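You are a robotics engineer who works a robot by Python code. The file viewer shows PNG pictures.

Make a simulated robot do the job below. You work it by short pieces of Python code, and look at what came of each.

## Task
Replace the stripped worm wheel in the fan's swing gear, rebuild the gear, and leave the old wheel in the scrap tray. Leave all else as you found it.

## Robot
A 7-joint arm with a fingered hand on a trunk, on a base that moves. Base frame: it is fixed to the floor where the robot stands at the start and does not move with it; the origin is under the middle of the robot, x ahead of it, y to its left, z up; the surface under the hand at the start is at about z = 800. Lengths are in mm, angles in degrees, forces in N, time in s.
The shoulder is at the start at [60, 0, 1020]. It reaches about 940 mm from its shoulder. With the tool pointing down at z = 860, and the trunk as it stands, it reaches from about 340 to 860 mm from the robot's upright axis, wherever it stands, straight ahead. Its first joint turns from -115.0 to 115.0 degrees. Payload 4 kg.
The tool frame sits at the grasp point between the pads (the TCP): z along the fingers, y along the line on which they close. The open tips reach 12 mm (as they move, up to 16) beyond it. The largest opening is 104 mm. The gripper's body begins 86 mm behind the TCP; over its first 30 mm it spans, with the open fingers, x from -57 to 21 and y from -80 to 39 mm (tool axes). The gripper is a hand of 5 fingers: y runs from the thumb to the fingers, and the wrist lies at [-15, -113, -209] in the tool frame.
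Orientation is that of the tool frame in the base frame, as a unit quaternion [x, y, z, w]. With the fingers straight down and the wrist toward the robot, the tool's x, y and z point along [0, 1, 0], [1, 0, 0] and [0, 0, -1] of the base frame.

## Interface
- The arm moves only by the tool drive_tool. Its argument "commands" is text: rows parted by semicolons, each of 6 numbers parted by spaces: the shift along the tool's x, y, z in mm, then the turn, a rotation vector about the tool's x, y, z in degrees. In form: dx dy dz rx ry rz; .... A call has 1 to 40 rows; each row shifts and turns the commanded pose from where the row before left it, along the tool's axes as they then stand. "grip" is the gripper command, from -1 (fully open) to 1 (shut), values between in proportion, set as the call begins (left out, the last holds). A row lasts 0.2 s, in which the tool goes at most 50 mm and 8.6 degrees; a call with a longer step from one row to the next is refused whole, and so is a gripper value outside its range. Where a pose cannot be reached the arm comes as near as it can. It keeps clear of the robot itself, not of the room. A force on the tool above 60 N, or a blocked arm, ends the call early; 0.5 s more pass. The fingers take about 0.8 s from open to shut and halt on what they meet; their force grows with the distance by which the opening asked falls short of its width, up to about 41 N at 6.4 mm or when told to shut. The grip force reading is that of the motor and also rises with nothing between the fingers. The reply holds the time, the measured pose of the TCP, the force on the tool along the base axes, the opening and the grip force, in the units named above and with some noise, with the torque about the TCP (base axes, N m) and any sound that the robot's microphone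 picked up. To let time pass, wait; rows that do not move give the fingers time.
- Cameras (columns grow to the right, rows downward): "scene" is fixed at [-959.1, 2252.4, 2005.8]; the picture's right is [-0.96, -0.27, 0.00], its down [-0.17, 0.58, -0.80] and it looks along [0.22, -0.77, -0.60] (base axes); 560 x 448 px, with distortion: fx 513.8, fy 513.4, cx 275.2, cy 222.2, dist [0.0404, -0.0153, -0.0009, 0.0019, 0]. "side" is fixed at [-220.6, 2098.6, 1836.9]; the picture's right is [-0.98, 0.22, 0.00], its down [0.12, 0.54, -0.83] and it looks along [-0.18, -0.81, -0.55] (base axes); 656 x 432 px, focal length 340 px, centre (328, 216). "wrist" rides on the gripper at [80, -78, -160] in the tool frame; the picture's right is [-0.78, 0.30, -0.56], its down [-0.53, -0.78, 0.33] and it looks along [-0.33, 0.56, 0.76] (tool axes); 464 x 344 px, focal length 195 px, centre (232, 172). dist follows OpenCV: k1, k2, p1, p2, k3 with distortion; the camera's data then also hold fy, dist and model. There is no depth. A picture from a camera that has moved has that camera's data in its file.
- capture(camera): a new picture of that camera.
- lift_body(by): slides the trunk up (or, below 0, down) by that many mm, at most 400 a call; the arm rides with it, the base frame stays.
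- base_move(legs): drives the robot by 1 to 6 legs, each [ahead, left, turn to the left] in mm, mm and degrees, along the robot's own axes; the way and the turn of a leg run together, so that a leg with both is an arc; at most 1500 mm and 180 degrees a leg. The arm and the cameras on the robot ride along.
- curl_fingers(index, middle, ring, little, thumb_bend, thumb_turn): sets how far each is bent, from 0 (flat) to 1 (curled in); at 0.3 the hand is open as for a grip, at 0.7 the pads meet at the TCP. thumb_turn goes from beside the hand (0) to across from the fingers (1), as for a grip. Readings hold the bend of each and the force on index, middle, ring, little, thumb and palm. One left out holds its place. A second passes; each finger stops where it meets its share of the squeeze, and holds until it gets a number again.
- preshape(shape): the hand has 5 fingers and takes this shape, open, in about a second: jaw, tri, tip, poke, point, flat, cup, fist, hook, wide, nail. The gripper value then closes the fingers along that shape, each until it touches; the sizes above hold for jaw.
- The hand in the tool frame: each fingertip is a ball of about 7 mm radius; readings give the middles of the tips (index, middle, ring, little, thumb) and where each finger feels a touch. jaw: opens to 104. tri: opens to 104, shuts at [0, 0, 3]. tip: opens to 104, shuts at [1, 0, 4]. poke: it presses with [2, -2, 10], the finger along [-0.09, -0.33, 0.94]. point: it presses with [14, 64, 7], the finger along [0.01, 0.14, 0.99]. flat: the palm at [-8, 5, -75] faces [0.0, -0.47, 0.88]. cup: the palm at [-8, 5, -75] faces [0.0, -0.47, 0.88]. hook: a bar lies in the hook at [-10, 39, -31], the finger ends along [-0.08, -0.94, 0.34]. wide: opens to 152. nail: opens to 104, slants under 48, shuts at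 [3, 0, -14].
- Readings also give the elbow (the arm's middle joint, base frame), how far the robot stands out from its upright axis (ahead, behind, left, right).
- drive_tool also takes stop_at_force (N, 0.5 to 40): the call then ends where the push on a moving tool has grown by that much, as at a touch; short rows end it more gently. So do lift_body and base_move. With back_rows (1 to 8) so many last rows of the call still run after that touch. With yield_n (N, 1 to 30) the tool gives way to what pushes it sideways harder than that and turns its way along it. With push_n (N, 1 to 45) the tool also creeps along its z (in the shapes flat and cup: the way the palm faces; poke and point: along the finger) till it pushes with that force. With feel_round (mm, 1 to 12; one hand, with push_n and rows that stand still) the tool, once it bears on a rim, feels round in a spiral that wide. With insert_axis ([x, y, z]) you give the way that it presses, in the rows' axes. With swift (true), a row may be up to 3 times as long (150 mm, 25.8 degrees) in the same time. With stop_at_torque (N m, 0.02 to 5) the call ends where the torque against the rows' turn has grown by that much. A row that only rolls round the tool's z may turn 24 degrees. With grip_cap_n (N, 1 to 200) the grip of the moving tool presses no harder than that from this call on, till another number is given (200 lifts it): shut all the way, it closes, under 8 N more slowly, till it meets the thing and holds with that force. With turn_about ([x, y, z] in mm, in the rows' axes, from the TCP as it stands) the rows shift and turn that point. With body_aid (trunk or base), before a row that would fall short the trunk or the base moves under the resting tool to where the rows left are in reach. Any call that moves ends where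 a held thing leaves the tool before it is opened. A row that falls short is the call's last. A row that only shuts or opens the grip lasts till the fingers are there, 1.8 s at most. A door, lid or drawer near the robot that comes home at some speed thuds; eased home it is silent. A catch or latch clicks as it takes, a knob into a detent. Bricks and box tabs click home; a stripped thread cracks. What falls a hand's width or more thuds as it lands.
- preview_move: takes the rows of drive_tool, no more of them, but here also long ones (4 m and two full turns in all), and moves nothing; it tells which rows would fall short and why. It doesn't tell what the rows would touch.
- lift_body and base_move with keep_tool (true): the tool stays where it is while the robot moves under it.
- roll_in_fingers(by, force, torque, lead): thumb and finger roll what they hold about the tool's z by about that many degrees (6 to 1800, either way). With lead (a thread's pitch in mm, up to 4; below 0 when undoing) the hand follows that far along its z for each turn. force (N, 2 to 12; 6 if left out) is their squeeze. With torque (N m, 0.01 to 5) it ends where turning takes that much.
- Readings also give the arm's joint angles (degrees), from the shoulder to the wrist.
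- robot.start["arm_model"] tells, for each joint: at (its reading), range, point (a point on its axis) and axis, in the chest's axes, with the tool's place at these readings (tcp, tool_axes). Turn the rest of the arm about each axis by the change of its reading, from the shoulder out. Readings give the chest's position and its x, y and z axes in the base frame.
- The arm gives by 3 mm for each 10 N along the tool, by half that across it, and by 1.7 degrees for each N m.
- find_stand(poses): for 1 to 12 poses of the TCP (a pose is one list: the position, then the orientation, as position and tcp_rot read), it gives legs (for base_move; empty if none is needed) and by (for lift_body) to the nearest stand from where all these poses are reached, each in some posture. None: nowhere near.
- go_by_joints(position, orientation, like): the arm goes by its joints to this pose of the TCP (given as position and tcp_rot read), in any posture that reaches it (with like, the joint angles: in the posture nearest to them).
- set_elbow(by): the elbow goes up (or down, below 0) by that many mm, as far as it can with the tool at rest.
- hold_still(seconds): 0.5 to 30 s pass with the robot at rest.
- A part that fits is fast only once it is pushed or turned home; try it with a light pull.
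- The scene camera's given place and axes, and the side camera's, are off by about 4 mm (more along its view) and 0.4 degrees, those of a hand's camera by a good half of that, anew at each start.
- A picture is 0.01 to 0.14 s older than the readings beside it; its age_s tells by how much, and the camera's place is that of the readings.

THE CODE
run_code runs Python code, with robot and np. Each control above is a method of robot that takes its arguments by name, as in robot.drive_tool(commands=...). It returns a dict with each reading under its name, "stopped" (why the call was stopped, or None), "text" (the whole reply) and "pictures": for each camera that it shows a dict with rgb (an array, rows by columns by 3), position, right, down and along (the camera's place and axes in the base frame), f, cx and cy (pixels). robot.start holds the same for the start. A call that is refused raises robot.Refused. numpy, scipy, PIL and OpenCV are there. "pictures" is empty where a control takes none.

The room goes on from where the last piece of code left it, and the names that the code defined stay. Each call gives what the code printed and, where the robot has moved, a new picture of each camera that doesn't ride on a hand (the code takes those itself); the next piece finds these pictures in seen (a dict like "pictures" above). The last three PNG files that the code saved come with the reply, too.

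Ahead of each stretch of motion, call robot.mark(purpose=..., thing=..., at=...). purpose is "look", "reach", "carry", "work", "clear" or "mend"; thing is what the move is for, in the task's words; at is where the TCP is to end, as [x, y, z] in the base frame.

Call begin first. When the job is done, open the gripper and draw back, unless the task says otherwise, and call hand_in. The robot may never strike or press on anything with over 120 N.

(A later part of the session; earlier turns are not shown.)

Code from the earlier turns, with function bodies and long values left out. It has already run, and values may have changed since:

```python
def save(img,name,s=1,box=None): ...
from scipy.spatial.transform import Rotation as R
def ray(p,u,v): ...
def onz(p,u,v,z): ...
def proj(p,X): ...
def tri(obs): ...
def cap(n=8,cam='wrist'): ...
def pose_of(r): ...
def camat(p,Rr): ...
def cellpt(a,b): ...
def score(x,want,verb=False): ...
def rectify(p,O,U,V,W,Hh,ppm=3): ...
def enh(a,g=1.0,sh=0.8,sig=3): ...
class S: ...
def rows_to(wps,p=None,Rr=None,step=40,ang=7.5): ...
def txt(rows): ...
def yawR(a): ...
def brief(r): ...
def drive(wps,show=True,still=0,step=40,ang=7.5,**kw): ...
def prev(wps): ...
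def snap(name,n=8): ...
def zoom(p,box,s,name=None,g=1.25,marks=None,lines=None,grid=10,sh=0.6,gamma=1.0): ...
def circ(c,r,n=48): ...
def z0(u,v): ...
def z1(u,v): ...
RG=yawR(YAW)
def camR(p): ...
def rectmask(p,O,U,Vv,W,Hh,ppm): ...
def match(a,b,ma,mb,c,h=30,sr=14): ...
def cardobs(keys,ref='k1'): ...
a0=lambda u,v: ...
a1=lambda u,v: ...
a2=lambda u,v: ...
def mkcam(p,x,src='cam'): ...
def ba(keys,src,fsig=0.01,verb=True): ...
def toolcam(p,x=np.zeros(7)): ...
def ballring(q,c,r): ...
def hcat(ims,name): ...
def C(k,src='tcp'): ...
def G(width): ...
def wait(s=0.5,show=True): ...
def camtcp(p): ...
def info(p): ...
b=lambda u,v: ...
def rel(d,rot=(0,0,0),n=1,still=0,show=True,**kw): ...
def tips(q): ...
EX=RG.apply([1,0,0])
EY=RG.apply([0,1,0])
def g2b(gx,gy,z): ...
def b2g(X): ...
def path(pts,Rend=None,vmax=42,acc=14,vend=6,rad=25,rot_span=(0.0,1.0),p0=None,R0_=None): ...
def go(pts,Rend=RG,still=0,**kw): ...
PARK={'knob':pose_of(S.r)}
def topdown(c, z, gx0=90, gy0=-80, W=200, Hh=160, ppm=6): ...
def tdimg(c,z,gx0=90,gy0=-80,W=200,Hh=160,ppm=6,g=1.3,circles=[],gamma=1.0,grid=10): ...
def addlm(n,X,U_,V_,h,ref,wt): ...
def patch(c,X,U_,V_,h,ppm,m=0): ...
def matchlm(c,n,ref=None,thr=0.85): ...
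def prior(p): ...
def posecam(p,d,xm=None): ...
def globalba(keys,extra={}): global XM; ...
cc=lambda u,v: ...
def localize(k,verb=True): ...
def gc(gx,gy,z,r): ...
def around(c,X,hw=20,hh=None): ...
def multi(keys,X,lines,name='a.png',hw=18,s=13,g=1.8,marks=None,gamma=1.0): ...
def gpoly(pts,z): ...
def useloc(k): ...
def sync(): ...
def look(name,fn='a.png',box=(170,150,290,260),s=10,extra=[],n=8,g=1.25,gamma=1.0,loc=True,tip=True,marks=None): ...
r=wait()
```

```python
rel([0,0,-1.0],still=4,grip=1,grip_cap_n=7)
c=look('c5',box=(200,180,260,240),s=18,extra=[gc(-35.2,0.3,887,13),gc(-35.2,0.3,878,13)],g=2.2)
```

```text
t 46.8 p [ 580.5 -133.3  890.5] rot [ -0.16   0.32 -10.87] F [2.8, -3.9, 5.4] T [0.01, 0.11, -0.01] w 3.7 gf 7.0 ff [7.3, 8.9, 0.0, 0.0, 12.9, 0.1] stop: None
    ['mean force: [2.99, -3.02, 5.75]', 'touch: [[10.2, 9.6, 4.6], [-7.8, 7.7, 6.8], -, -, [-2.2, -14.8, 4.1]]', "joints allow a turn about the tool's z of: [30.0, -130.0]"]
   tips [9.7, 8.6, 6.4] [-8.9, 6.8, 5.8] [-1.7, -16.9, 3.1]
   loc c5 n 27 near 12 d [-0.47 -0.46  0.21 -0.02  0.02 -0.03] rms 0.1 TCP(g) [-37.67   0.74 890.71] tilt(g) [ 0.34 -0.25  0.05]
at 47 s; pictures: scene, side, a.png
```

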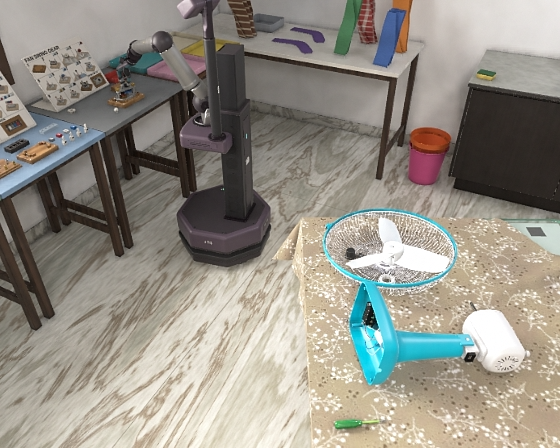

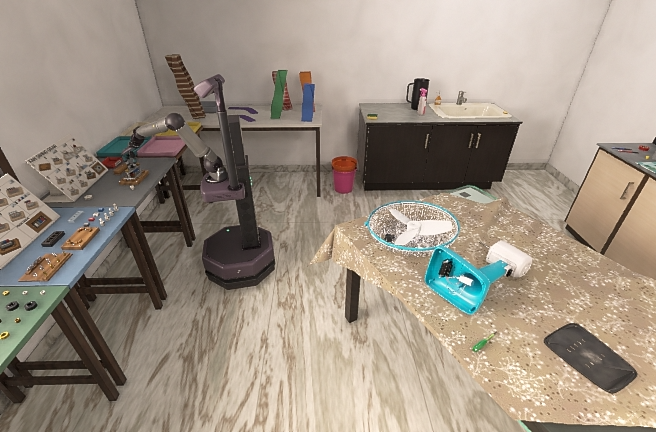

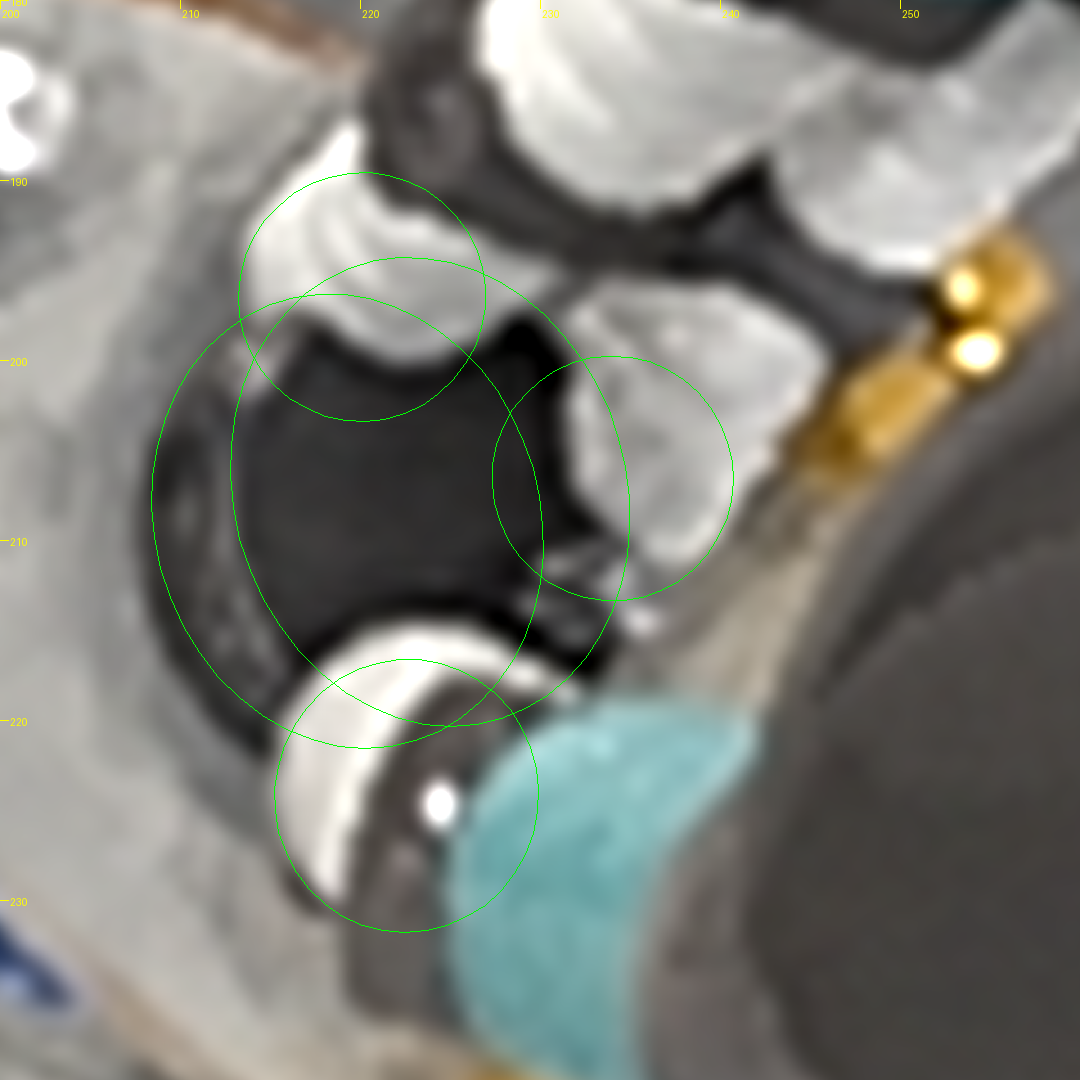

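```python
robot.mark(purpose='work',thing='black crank',at=g2b(-35.5,0.7,900).round(1).tolist())
rel([1.5,0,-9],n=7,stop_at_force=22)
c=look('c6',box=(190,175,260,240),s=16,extra=[gc(-35.2,0.3,887,13),gc(-35.2,0.3,878,13)],g=2.2)
```

```text
t 48.6 p [ 580.5 -132.1  895. ] rot [ -0.32   0.49 -10.71] F [4.7, -6.3, -5.0] T [-0.04, 0.06, -0.03] w 1.0 gf 6.9 ff [7.8, 14.5, 0.0, 0.1, 7.7, 0.0] stop: None
    ['touch: [[11.0, 5.7, 6.1], [-5.5, 8.0, 9.0], -, -, [-1.1, -15.7, 9.9]]', "joints allow a turn about the tool's z of: [30.0, -120.0]", 'heard: pop']
   tips [11.1, 7.2, 5.6] [-9.3, 8.3, 6.3] [-0.8, -14.0, 2.8]
   loc c6 n 28 near 12 d [-0.13  0.09  0.04 -0.01  0.03  0.01] rms 0.14 TCP(g) [-35.89   0.75 895.04] tilt(g) [ 0.45 -0.38 -0.04]
at 49 s; pictures: scene, side, a.png
```

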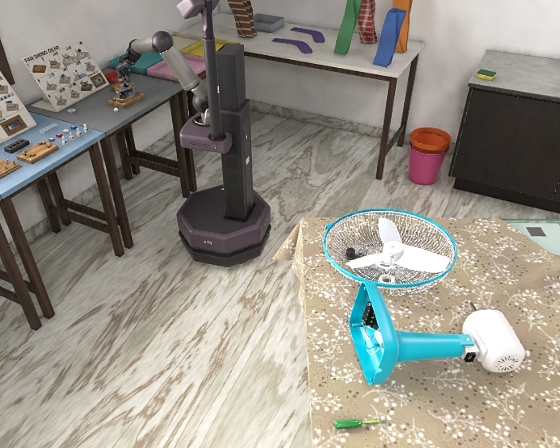

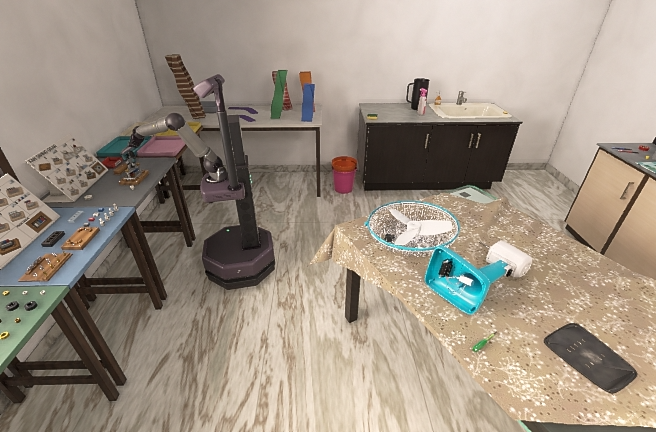

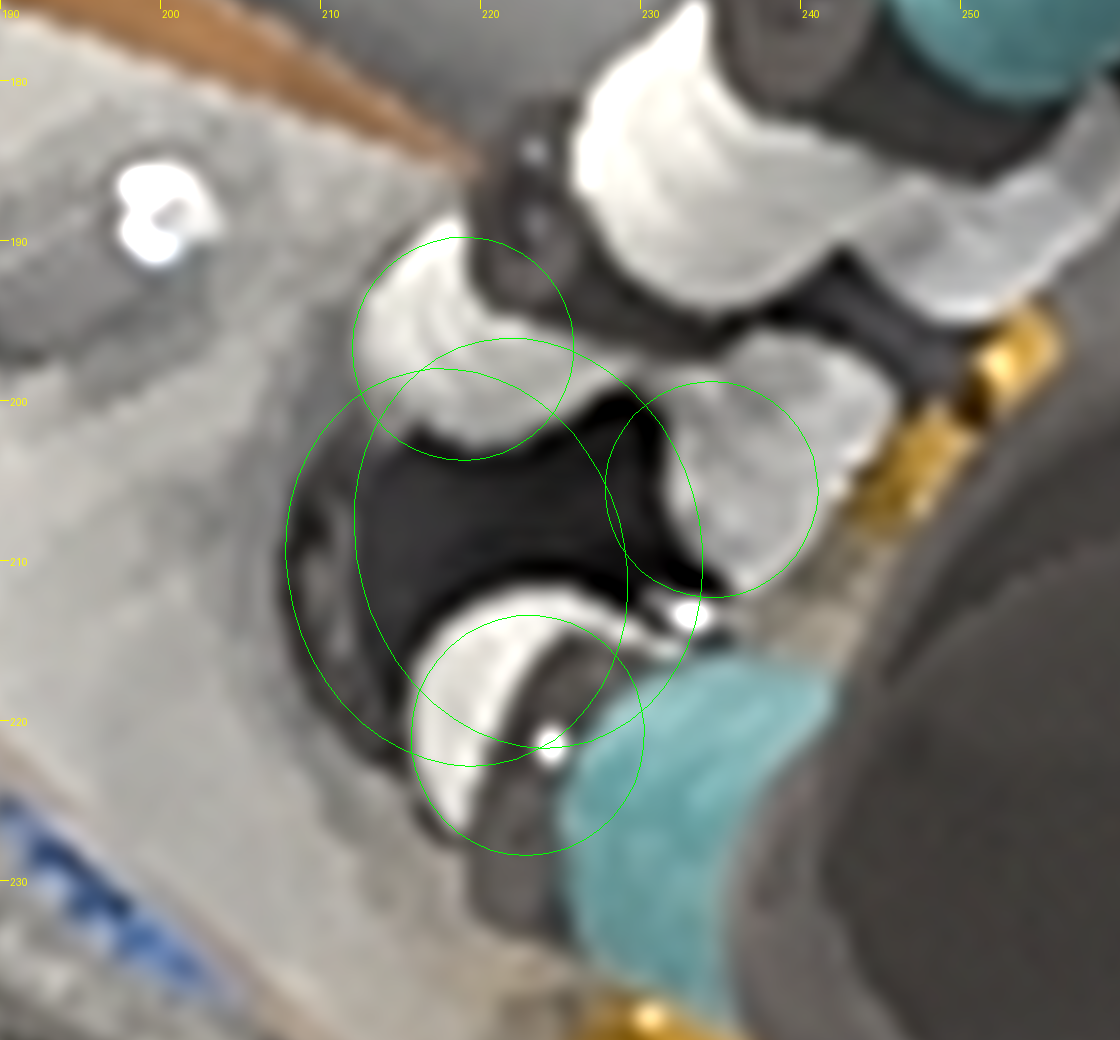

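```python
robot.mark(purpose='mend',thing='black crank',at=g2b(-35,1,888.8).round(1).tolist())
rel([0,0,0],still=2,grip=G(36))
c=look('c7',None)
RT=RG*R.from_euler('x',-3,degrees=True)
go([g2b(-35,1.2,888.9)],RT,vmax=6,acc=5,vend=3,still=2)
c=look('c8',box=(190,175,260,240),s=16,extra=[gc(-35.2,0.3,887,13),gc(-35.2,0.3,878,13)],g=2.2)
```

```text
t 51.6 p [ 581.5 -132.2  894.2] rot [ -0.49   0.49 -10.71] F [0.3, 0.1, -0.2] T [-0.02, 0.02, -0.02] w 37.6 gf 0.1 ff [0.0, 0.0, 0.1, 0.1, 0.0, 0.0] stop: None
    ['mean force: [0.77, -0.35, 0.5]', "joints allow a turn about the tool's z of: [30.0, -120.0]"]
   tips [9.0, 25.1, 4.8] [-9.3, 25.0, 3.9] [0.3, -26.7, 2.9]
   loc c7 n 29 near 13 d [-0.55 -0.38  0.44  0.    0.08 -0.09] rms 0.13 TCP(g) [-36.35   1.43 894.64] tilt(g) [ 0.44 -0.49 -0.05]
t 52.6 p [ 580.1 -130.   891.9] rot [ -0.08  -3.49 -10.64] F [1.2, 0.4, -0.1] T [0.02, 0.02, 0.01] w 37.6 gf 0.0 ff [0.0, 0.0, 0.0, 0.0, 0.0, 0.0] stop: None
    ['mean force: [0.05, -0.31, -0.09]', "joints allow a turn about the tool's z of: [30.0, -130.0]"]
   loc c8 n 30 near 11 d [ 0.28  0.99 -0.46 -0.    0.08 -0.01] rms 0.16 TCP(g) [-32.95   0.2  891.44] tilt(g) [-3.31  0.36 -0.04]
at 53 s; pictures: scene, side, a.png
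```

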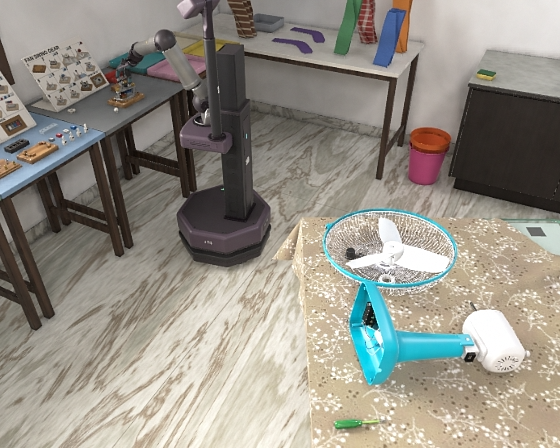

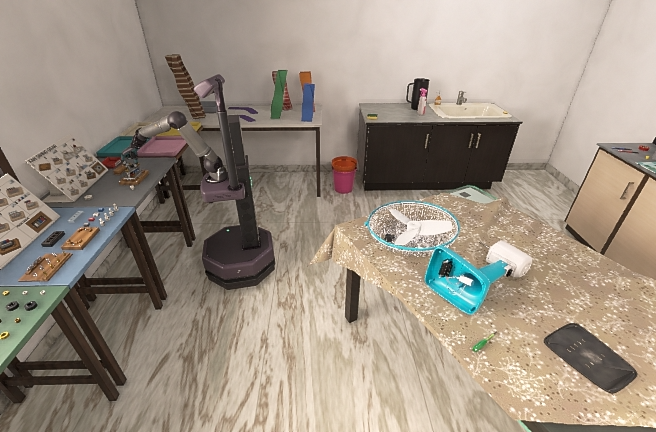

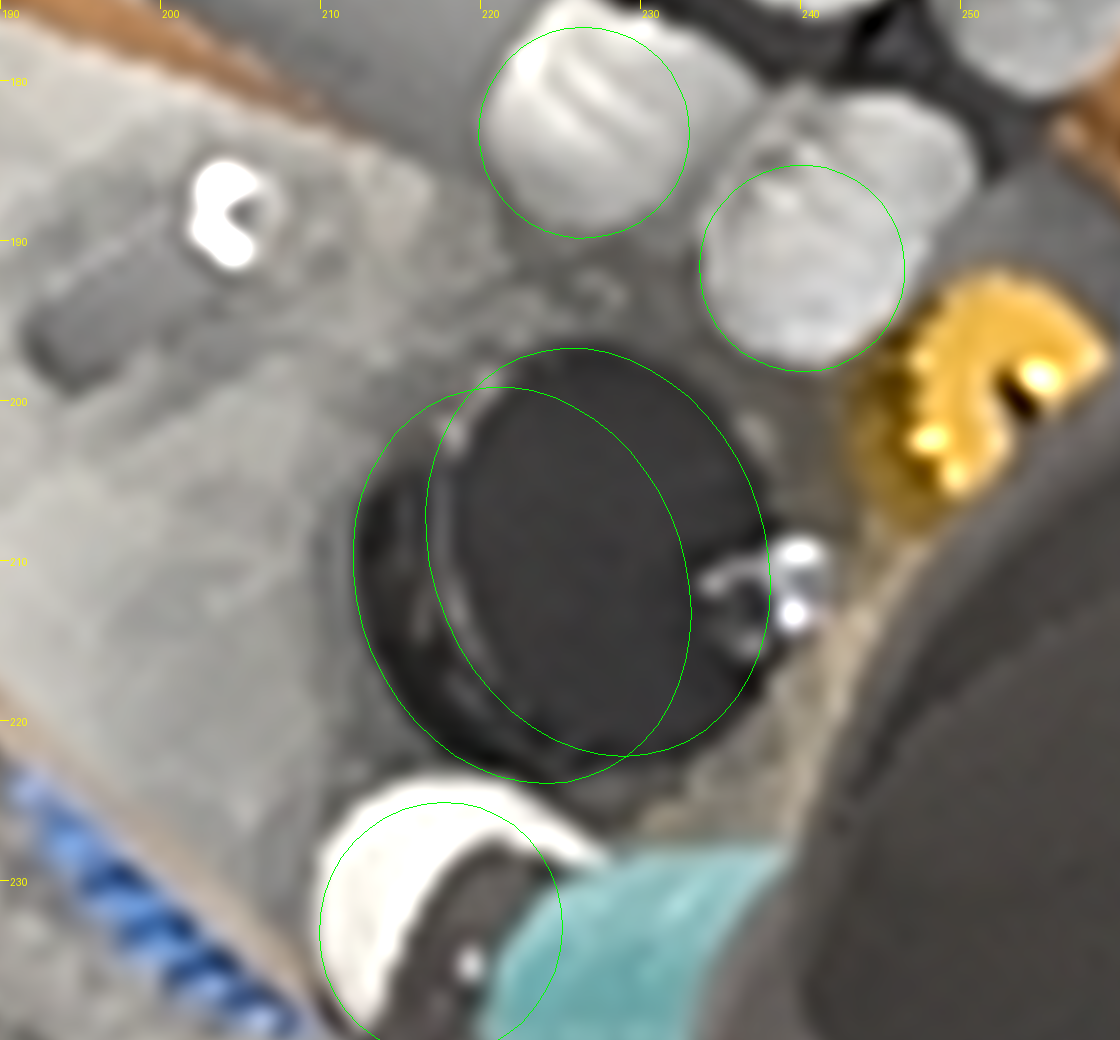

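```python
def fine(gx,gy,z,Rr=None,n=None,still=1,**kw):
    sync(); tgt=g2b(gx,gy,z); d=np.linalg.norm(tgt-S.p)
    n=n or max(1,int(np.ceil(d/4)))
    return drive([(tgt,Rr,d/n+1e-6)],still=still,**kw)
fine(-35,1.0,889.0)
c=look('c9',None)
rel([0,0,0],still=3,grip=1,grip_cap_n=4)
c=look('c10',box=(190,175,260,240),s=16,extra=[gc(-35.2,0.3,887,13),gc(-35.2,0.3,878,13)],g=2.2)
```

```text
t 53.4 p [ 581.5 -130.5  889.7] rot [ -0.16  -3.41 -10.64] F [1.3, -0.5, 1.4] T [0.02, 0.04, 0.05] w 37.6 gf 0.0 ff [0.0, 0.0, 0.0, 0.0, 0.1, 0.0] stop: None
    ["joints allow a turn about the tool's z of: [30.0, -130.0]"]
   loc c9 n 29 near 11 d [-0.83 -0.82 -0.14 -0.02  0.   -0.02] rms 0.12 TCP(g) [-35.16   0.91 889.56] tilt(g) [-3.33  0.25 -0.03]
t 55.0 p [ 581.6 -130.3  889.4] rot [ -0.16  -3.41 -10.64] F [0.1, -0.4, 0.2] T [-0.01, -0.01, -0.03] w 17.6 gf 4.3 ff [2.3, 3.0, 0.0, 0.1, 5.9, 0.0] stop: None
    ['mean force: [-0.06, 0.1, 1.05]', 'touch: [[7.8, 9.5, 4.1], [-6.9, 10.8, 3.5], -, -, [-0.2, -16.2, 4.2]]', "joints allow a turn about the tool's z of: [30.0, -130.0]"]
   tips [9.6, 12.4, 3.9] [-8.3, 14.7, 4.6] [-0.4, -21.1, 2.8]
   loc c10 n 29 near 11 d [-0.79 -0.75 -0.25 -0.01  0.   -0.  ] rms 0.12 TCP(g) [-34.87   1.   889.15] tilt(g) [-3.32  0.28 -0.04]
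at 55 s; pictures: scene, side, a.png
```

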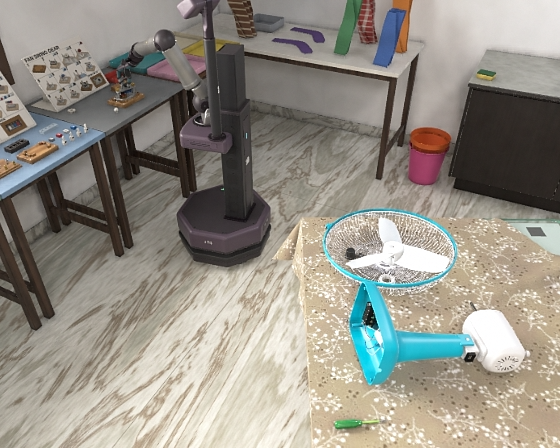

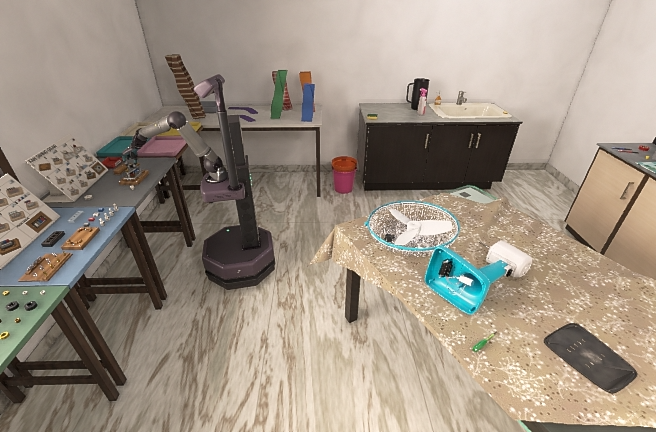

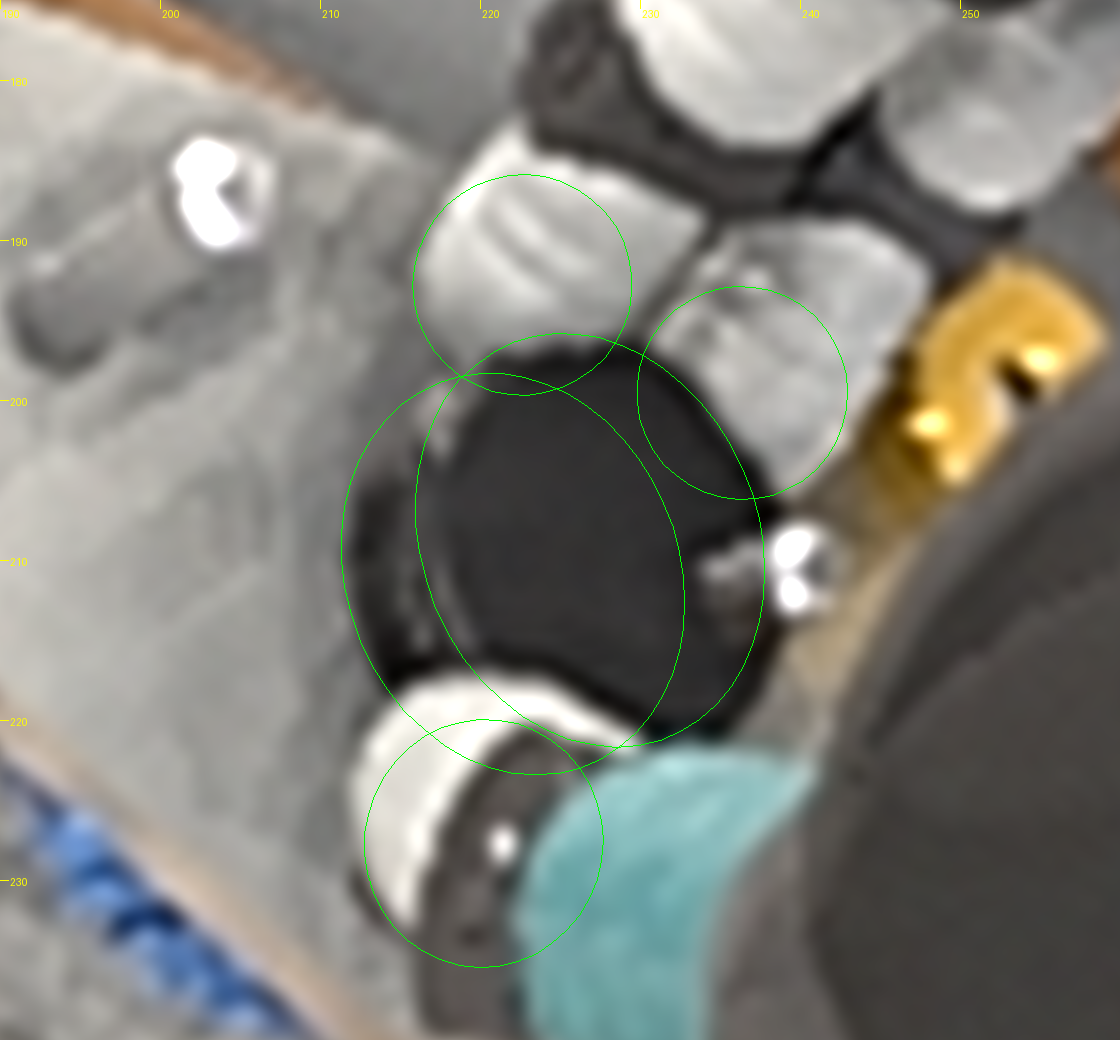

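```python
def vert(dz,step=2.0,still=0,dx=0,dy=0,**kw):
    sync(); return drive([(S.p+[0,0,dz]+EX*dx+EY*dy,None,step)],still=still,**kw)
robot.mark(purpose='work',thing='black crank',at=g2b(-35,1,913).round(1).tolist())
vert(24,3,stop_at_force=8)
c=look('c11',box=(185,175,255,240),s=16,g=2.2)
print(S.r['fingertips'])
```

```text
t 57.1 p [ 581.6 -132.3  912.9] rot [ -0.16  -3.41 -10.64] F [0.1, 0.2, -0.4] T [0.01, -0.02, 0.01] w 16.4 gf 3.9 ff [1.3, 2.3, 0.0, 0.0, 3.5, 0.0] stop: None
    ['touch: [[6.3, 9.8, 2.4], [-7.2, 11.7, 2.8], -, -, [0.4, -15.6, 2.0]]', "joints allow a turn about the tool's z of: [30.0, -130.0]"]
   loc c11 n 34 near 12 d [-0.15  0.95  0.42  0.03 -0.06  0.06] rms 0.11 TCP(g) [-35.05   1.68 913.32] tilt(g) [-3.35  0.16 -0.06]
[[9.2, 12.3, 4.3], [-7.7, 13.4, 4.1], [-25.7, -5.7, -62.2], [-38.0, -6.3, -68.4], [0.1, -18.3, 2.9]]
at 57 s; pictures: scene, side, a.png
```

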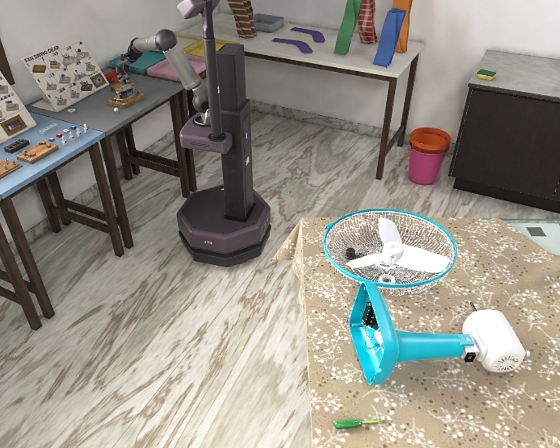

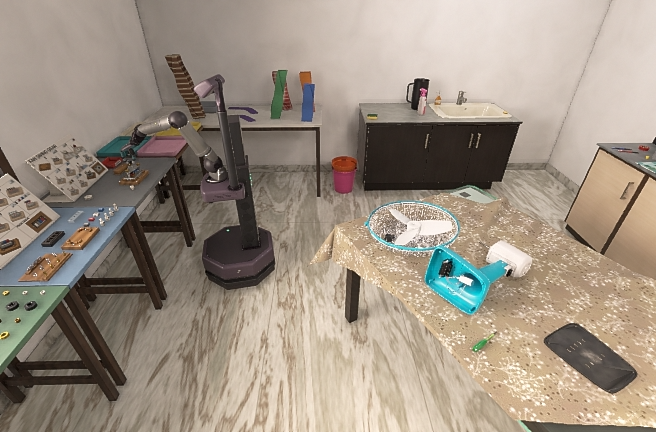

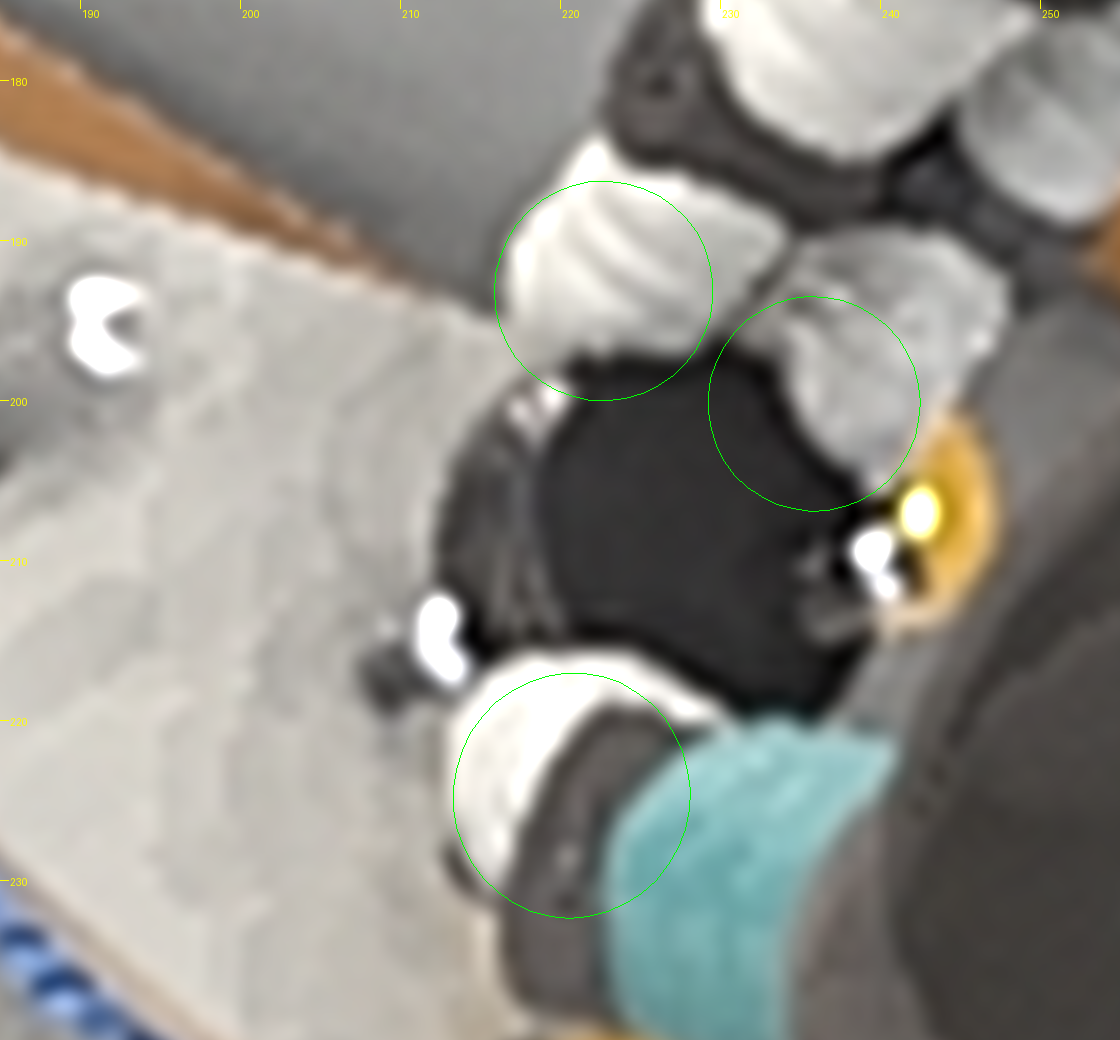

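```python
robot.mark(purpose='carry',thing='black crank',at=g2b(125,22,813).round(1).tolist())
go([g2b(-35,1,935),g2b(125,22,935),g2b(125,22,819)],RT,rad=40,vmax=38)
vert(-10,0.8,stop_at_force=2)
c=look('c12',None)
PARK['crank']=(c['tcp'])
robot.mark(purpose='clear',thing='black crank',at=g2b(125,22,860).round(1).tolist())
rel([0,0,0],still=1,grip=G(42))
c=look('c13',box=(185,175,255,240),s=16,g=2.2)
save(enh(c['rgb'],1.2,0.5,1),'w.png',2.5)
```

```text
t 59.6 p [630.8  22.4 820.5] rot [ -0.08  -3.17 -10.64] F [1.1, -0.3, -0.6] T [0.02, 0.01, 0.0] w 16.1 gf 4.0 ff [1.1, 2.5, 0.1, 0.0, 3.4, 0.1] stop: None
    ['touch: [[5.9, 11.4, 3.1], [-6.8, 10.7, 2.4], -, -, [-1.2, -14.8, 3.0]]', "joints allow a turn about the tool's z of: [20.0, -160.0]"]
t 62.4 p [631.5  21.9 813.1] rot [ -0.08  -3.17 -10.64] F [1.0, 0.0, -0.4] T [-0.01, 0.04, -0.02] w 15.5 gf 3.4 ff [1.5, 2.7, 0.1, 0.0, 4.2, 0.0] stop: stopped in row 12: the force on the tool changed by as much as was asked; the commanded pose now lies on the row's line, as far along as the tool got
    ['touch: [[6.9, 9.5, 3.1], [-6.8, 11.5, 2.7], -, -, [0.0, -14.5, 2.5]]', "joints allow a turn about the tool's z of: [20.0, -160.0]", "stopped in row 12: the force on the tool changed by as much as was asked; the commanded pose now lies on the row's line, as far along as the tool got"]
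   loc c12 n 27 near 1 d [-0.97  0.36 -0.57  0.03  0.02 -0.01] rms 0.2 TCP(g) [125.    21.39 812.53] tilt(g) [-3.15  0.11 -0.18]
t 64.3 p [631.3  22.1 813.6] rot [ -0.32  -3.08 -10.71] F [-0.8, -0.1, 1.5] T [0.01, 0.04, 0.02] w 45.4 gf 0.0 ff [0.1, 0.1, 0.0, 0.0, 1.2, 0.0] stop: None
    ['mean force: [0.16, -0.19, 0.72]', 'touch: [-, -, -, -, [4.2, -37.0, 11.9]]', "joints allow a turn about the tool's z of: [20.0, -160.0]"]
   tips [9.3, 27.9, 3.8] [-7.8, 28.7, 3.3] [0.0, -32.7, 3.3]
   loc c13 n 27 near 1 d [-0.93  0.44 -0.58  0.03  0.01 -0.03] rms 0.2 TCP(g) [125.25  21.18 813.02] tilt(g) [-3.14  0.14 -0.17]
at 64 s; pictures: scene, side, a.png, w.png
```

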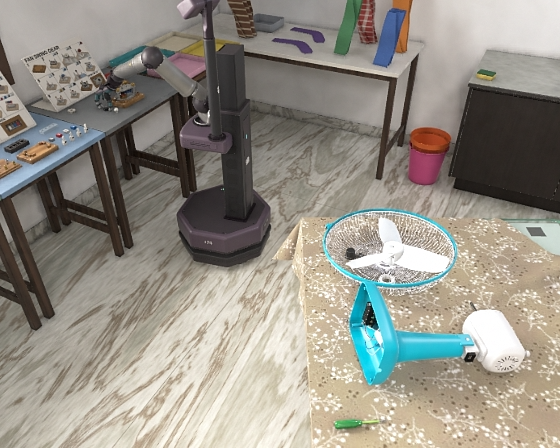

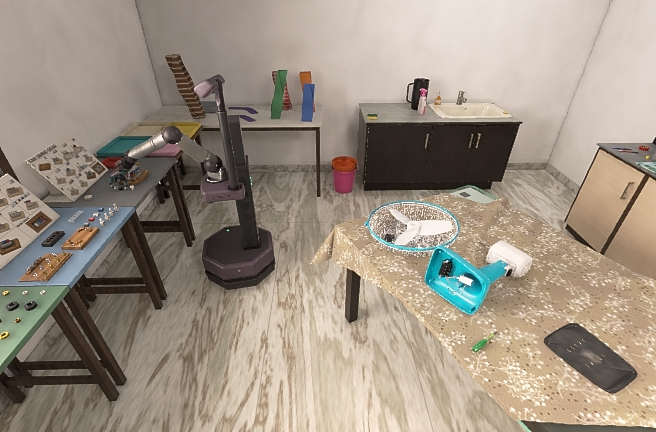

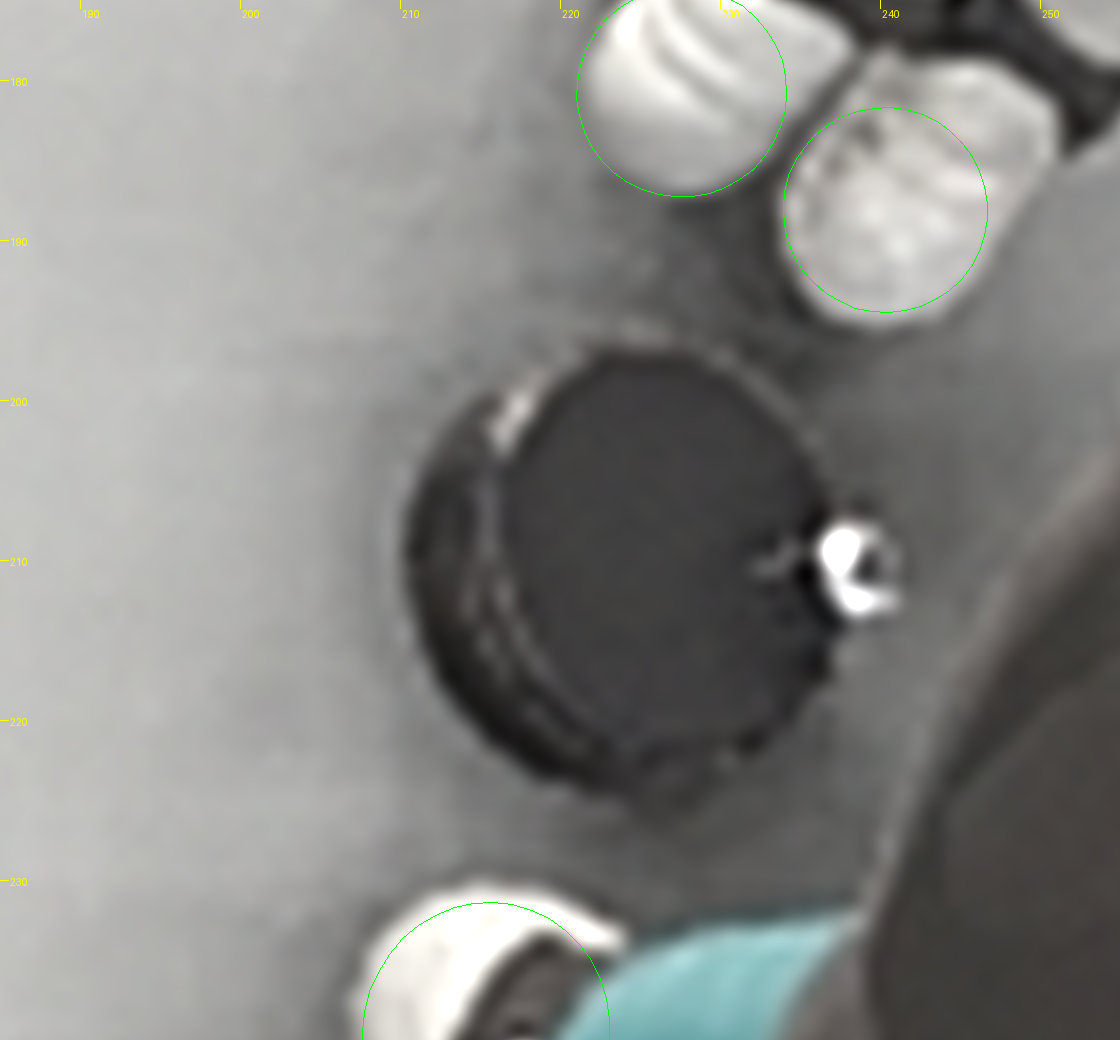

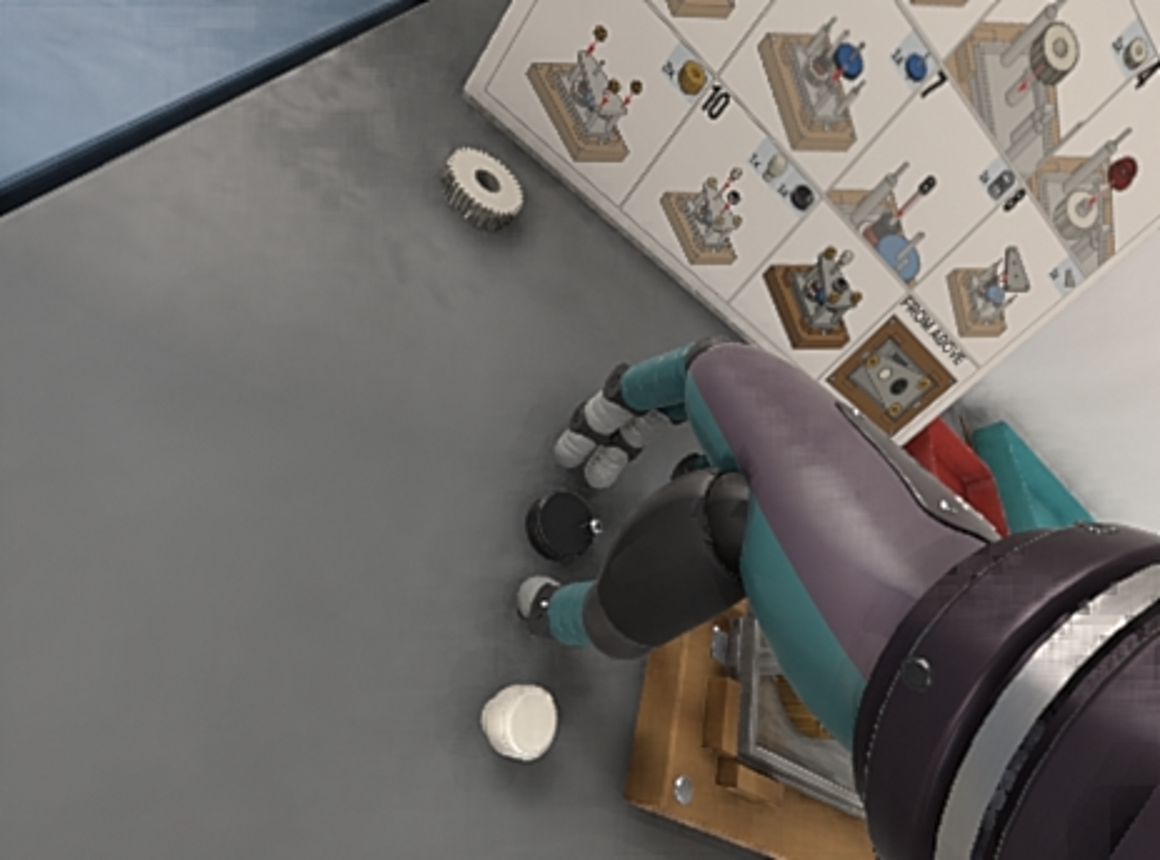

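```python
def shape(s):
    r=robot.preshape(shape=s);S.r=r;brief(r);return r
NUT={'A':(30.9,0.5),'B':(-62.7,-25.3),'C':(-62.7,26.6)}
robot.mark(purpose='reach',thing='brass nut at the narrow end',at=g2b(*NUT['A'],888.5).round(1).tolist())
go([g2b(125,22,935),g2b(60,6,935)],RG,rad=40,vend=14)
shape('tip')
go([g2b(*NUT['A'],930),g2b(*NUT['A'],903)],RG,rad=20,vmax=14,acc=8,vend=4,grip=G(34),still=2)
c=look('n0',box=(180,170,280,250),s=12,g=1.5,extra=[gc(*NUT['A'],889,9.5),gc(*NUT['A'],877,9.5)],marks=[g2b(0,0.6,898),g2b(-35.2,0.6,886)])
```

```text
t 66.3 p [605.7 -38.4 935.9] rot [  0.24   0.08 -10.8 ] F [-0.2, 0.9, -0.3] T [0.0, 0.0, -0.01] w 42.7 gf 0.0 ff [0.0, 0.1, 0.0, 0.0, 0.1, 0.2] stop: None
    ["joints allow a turn about the tool's z of: [20.0, -120.0]"]
t 67.2 p [605.7 -38.5 935.9] rot [  0.08   0.08 -10.8 ] F [-0.1, -0.7, -0.4] T [0.01, 0.0, 0.01] w 91.4 gf 0.1 ff [0.0, 0.1, 0.0, 0.0, 0.0, 0.0] stop: None
t 69.0 p [591.3 -67.  903.2] rot [ -0.24   0.08 -11.03] F [0.0, -0.3, -0.1] T [0.0, -0.01, 0.0] w 35.2 gf 0.2 ff [0.0, 0.0, 0.1, 0.0, 0.0, 0.0] stop: None
    ['mean force: [0.12, 0.02, 0.01]', "joints allow a turn about the tool's z of: [20.0, -130.0]"]
   loc n0 n 36 near 10 d [-0.08  0.33 -0.99 -0.   -0.11  0.  ] rms 0.15 TCP(g) [ 30.32  -0.73 902.21] tilt(g) [ 0.06 -0.21  0.26]
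at 69 s; pictures: scene, side, a.png
```

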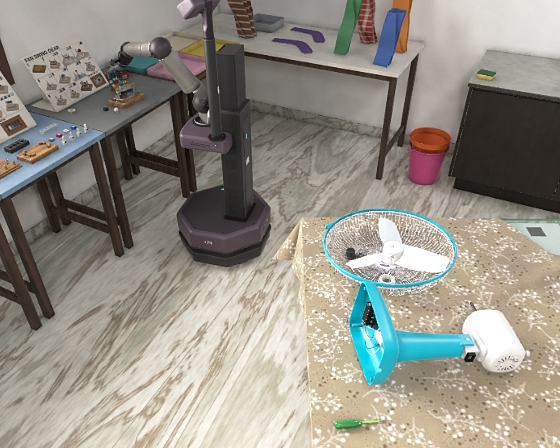

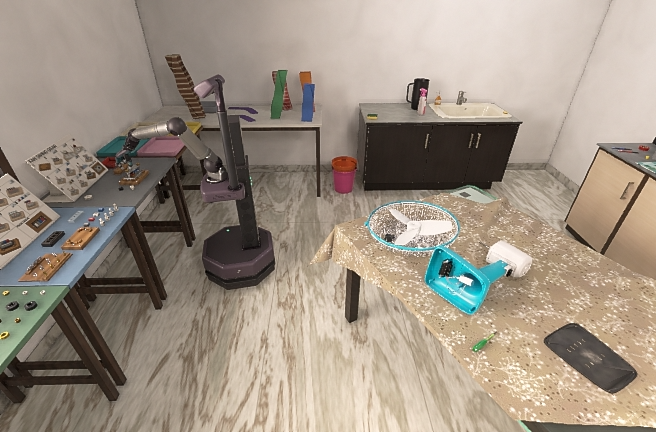

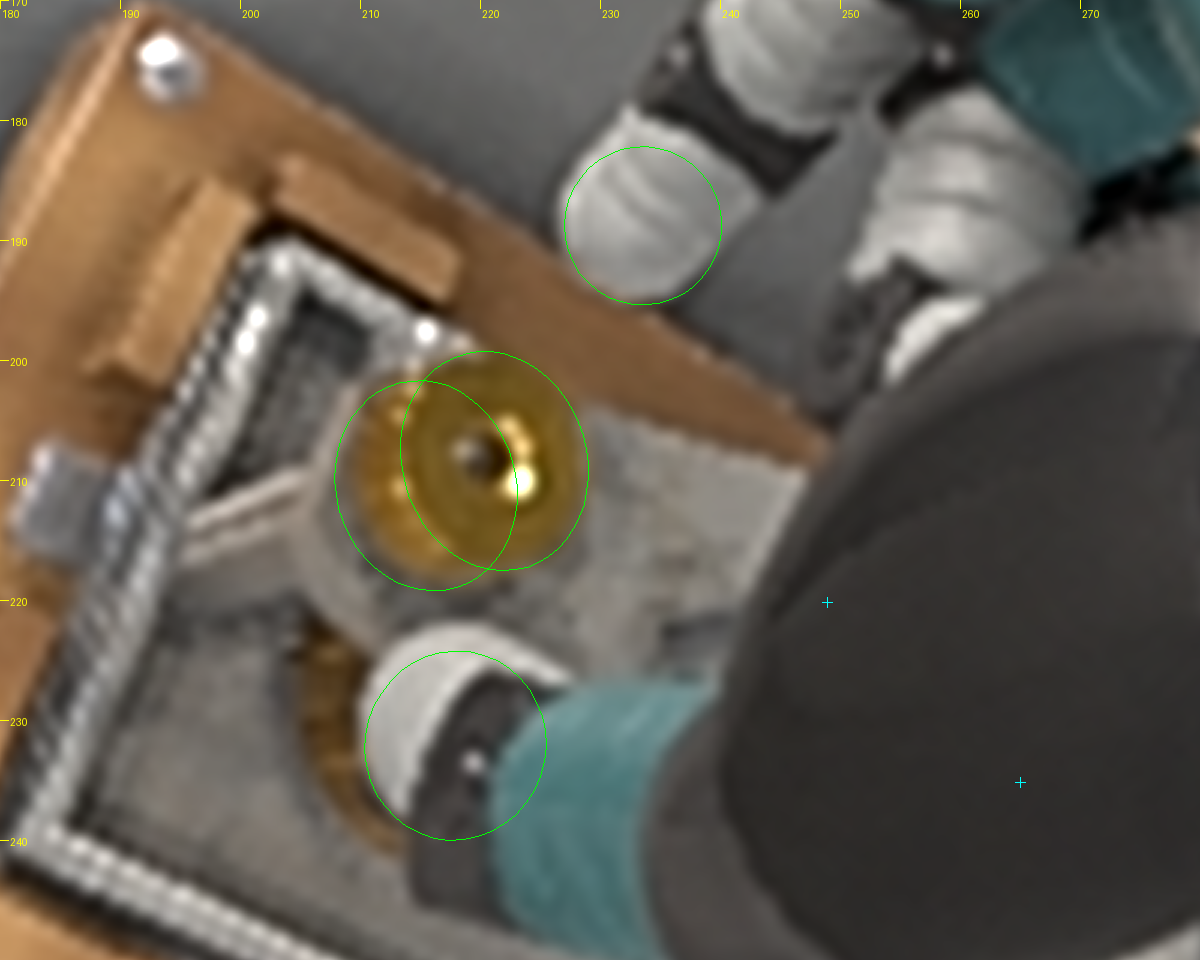

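```python
fine(30.6,1.0,888.3,RG)
c=look('n1',box=(195,180,255,240),s=10,g=1.5,extra=[gc(*NUT['A'],889,9.3),gc(*NUT['A'],879,9.3)])
robot.mark(purpose='work',thing='brass nut at the narrow end',at=g2b(*NUT['A'],890).round(1).tolist())
def roll(**kw):
    r=robot.roll_in_fingers(**kw);S.r=r;brief(r);print('   tips',r['fingertips'][0],r['fingertips'][4]);return r
r=roll(by=-360,lead=-1.0,force=6)
print(r['text'])
c=look('n2','b.png',box=(195,180,255,240),s=10,g=1.5,extra=[gc(*NUT['A'],889,9.3),gc(*NUT['A'],879,9.3)])
```

```text
t 70.3 p [592.8 -65.4 889.7] rot [ -0.16   0.16 -11.03] F [0.3, -0.4, -0.3] T [-0.03, -0.01, 0.03] w 35.0 gf 0.1 ff [0.0, 0.0, 0.1, 0.1, 0.0, 0.1] stop: None
    ["joints allow a turn about the tool's z of: [20.0, -130.0]"]
   loc n1 n 34 near 10 d [-0.14 -1.55 -0.92 -0.03  0.01  0.07] rms 0.15 TCP(g) [ 30.32   0.74 888.78] tilt(g) [ 0.08 -0.15  0.18]
t 131.9 p [593.  -65.5 891.8] rot [-0.08  0.08 49.5 ] F [0.2, -0.3, 0.1] T [0.0, 0.01, -0.03] w 22.4 gf 0.0 ff [0.1, 0.0, 0.1, 0.0, 0.0, 0.0] stop: None
    ['mean force: [-0.28, 0.08, -0.1]', 'fingers rolled: -360.0', 'strokes: 7']
   tips [0.2, 17.7, 3.8] [-0.7, -19.3, 2.9]
t: 131.9
position: [593.0, -65.5, 891.8]
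tcp_rot: [0.346, 0.938, -0.001, 0.0]
contact_force: [0.2, -0.3, 0.1]
mean force: [-0.28, 0.08, -0.1]
wrist_torque: [0.0, 0.01, -0.03]
width: 22.4
gripper_force: 0.0
shape: tip
bend: [0.61, 0.93, 0.95, 0.96, 0.62, 1.0]
finger forces: [0.1, 0.0, 0.1, 0.0, 0.0, 0.0]
fingertips: [[0.2, 17.7, 3.8], [-8.8, -4.2, -47.5], [-24.4, -6.6, -56.1], [-36.6, -8.3, -61.3], [-0.7, -19.3, 2.9]]
joint angles: [-11.6, 35.4, -47.1, 81.1, -115.6, -75.6, 83.4]
elbow: [259.1, 43.4, 1192.9]
trunk travel left (down, up): [-489.0, 501.0]
robot x, y, heading: [-1.5, -2.2, -0.3]
stands out: [655.0, 276.0, 276.0, 276.0]
chest position: [1.4, 1.4, 909.0]
chest axes: [[1.0, 0.0, -0.0016], [0.0, 1.0, -0.0005], [0.0016, 0.0005, 1.0]]
fingers rolled: -360.0
strokes: 7
   loc n2 n 9 near 5 d [-0.34 -0.91 -0.95 -0.02  0.05 -0.03] rms 0.22 TCP(g) [ 30.85   0.64 890.85] tilt(g) [  0.13  -0.05 -60.11]
at 132 s; pictures: scene, side, a.png, b.png
```

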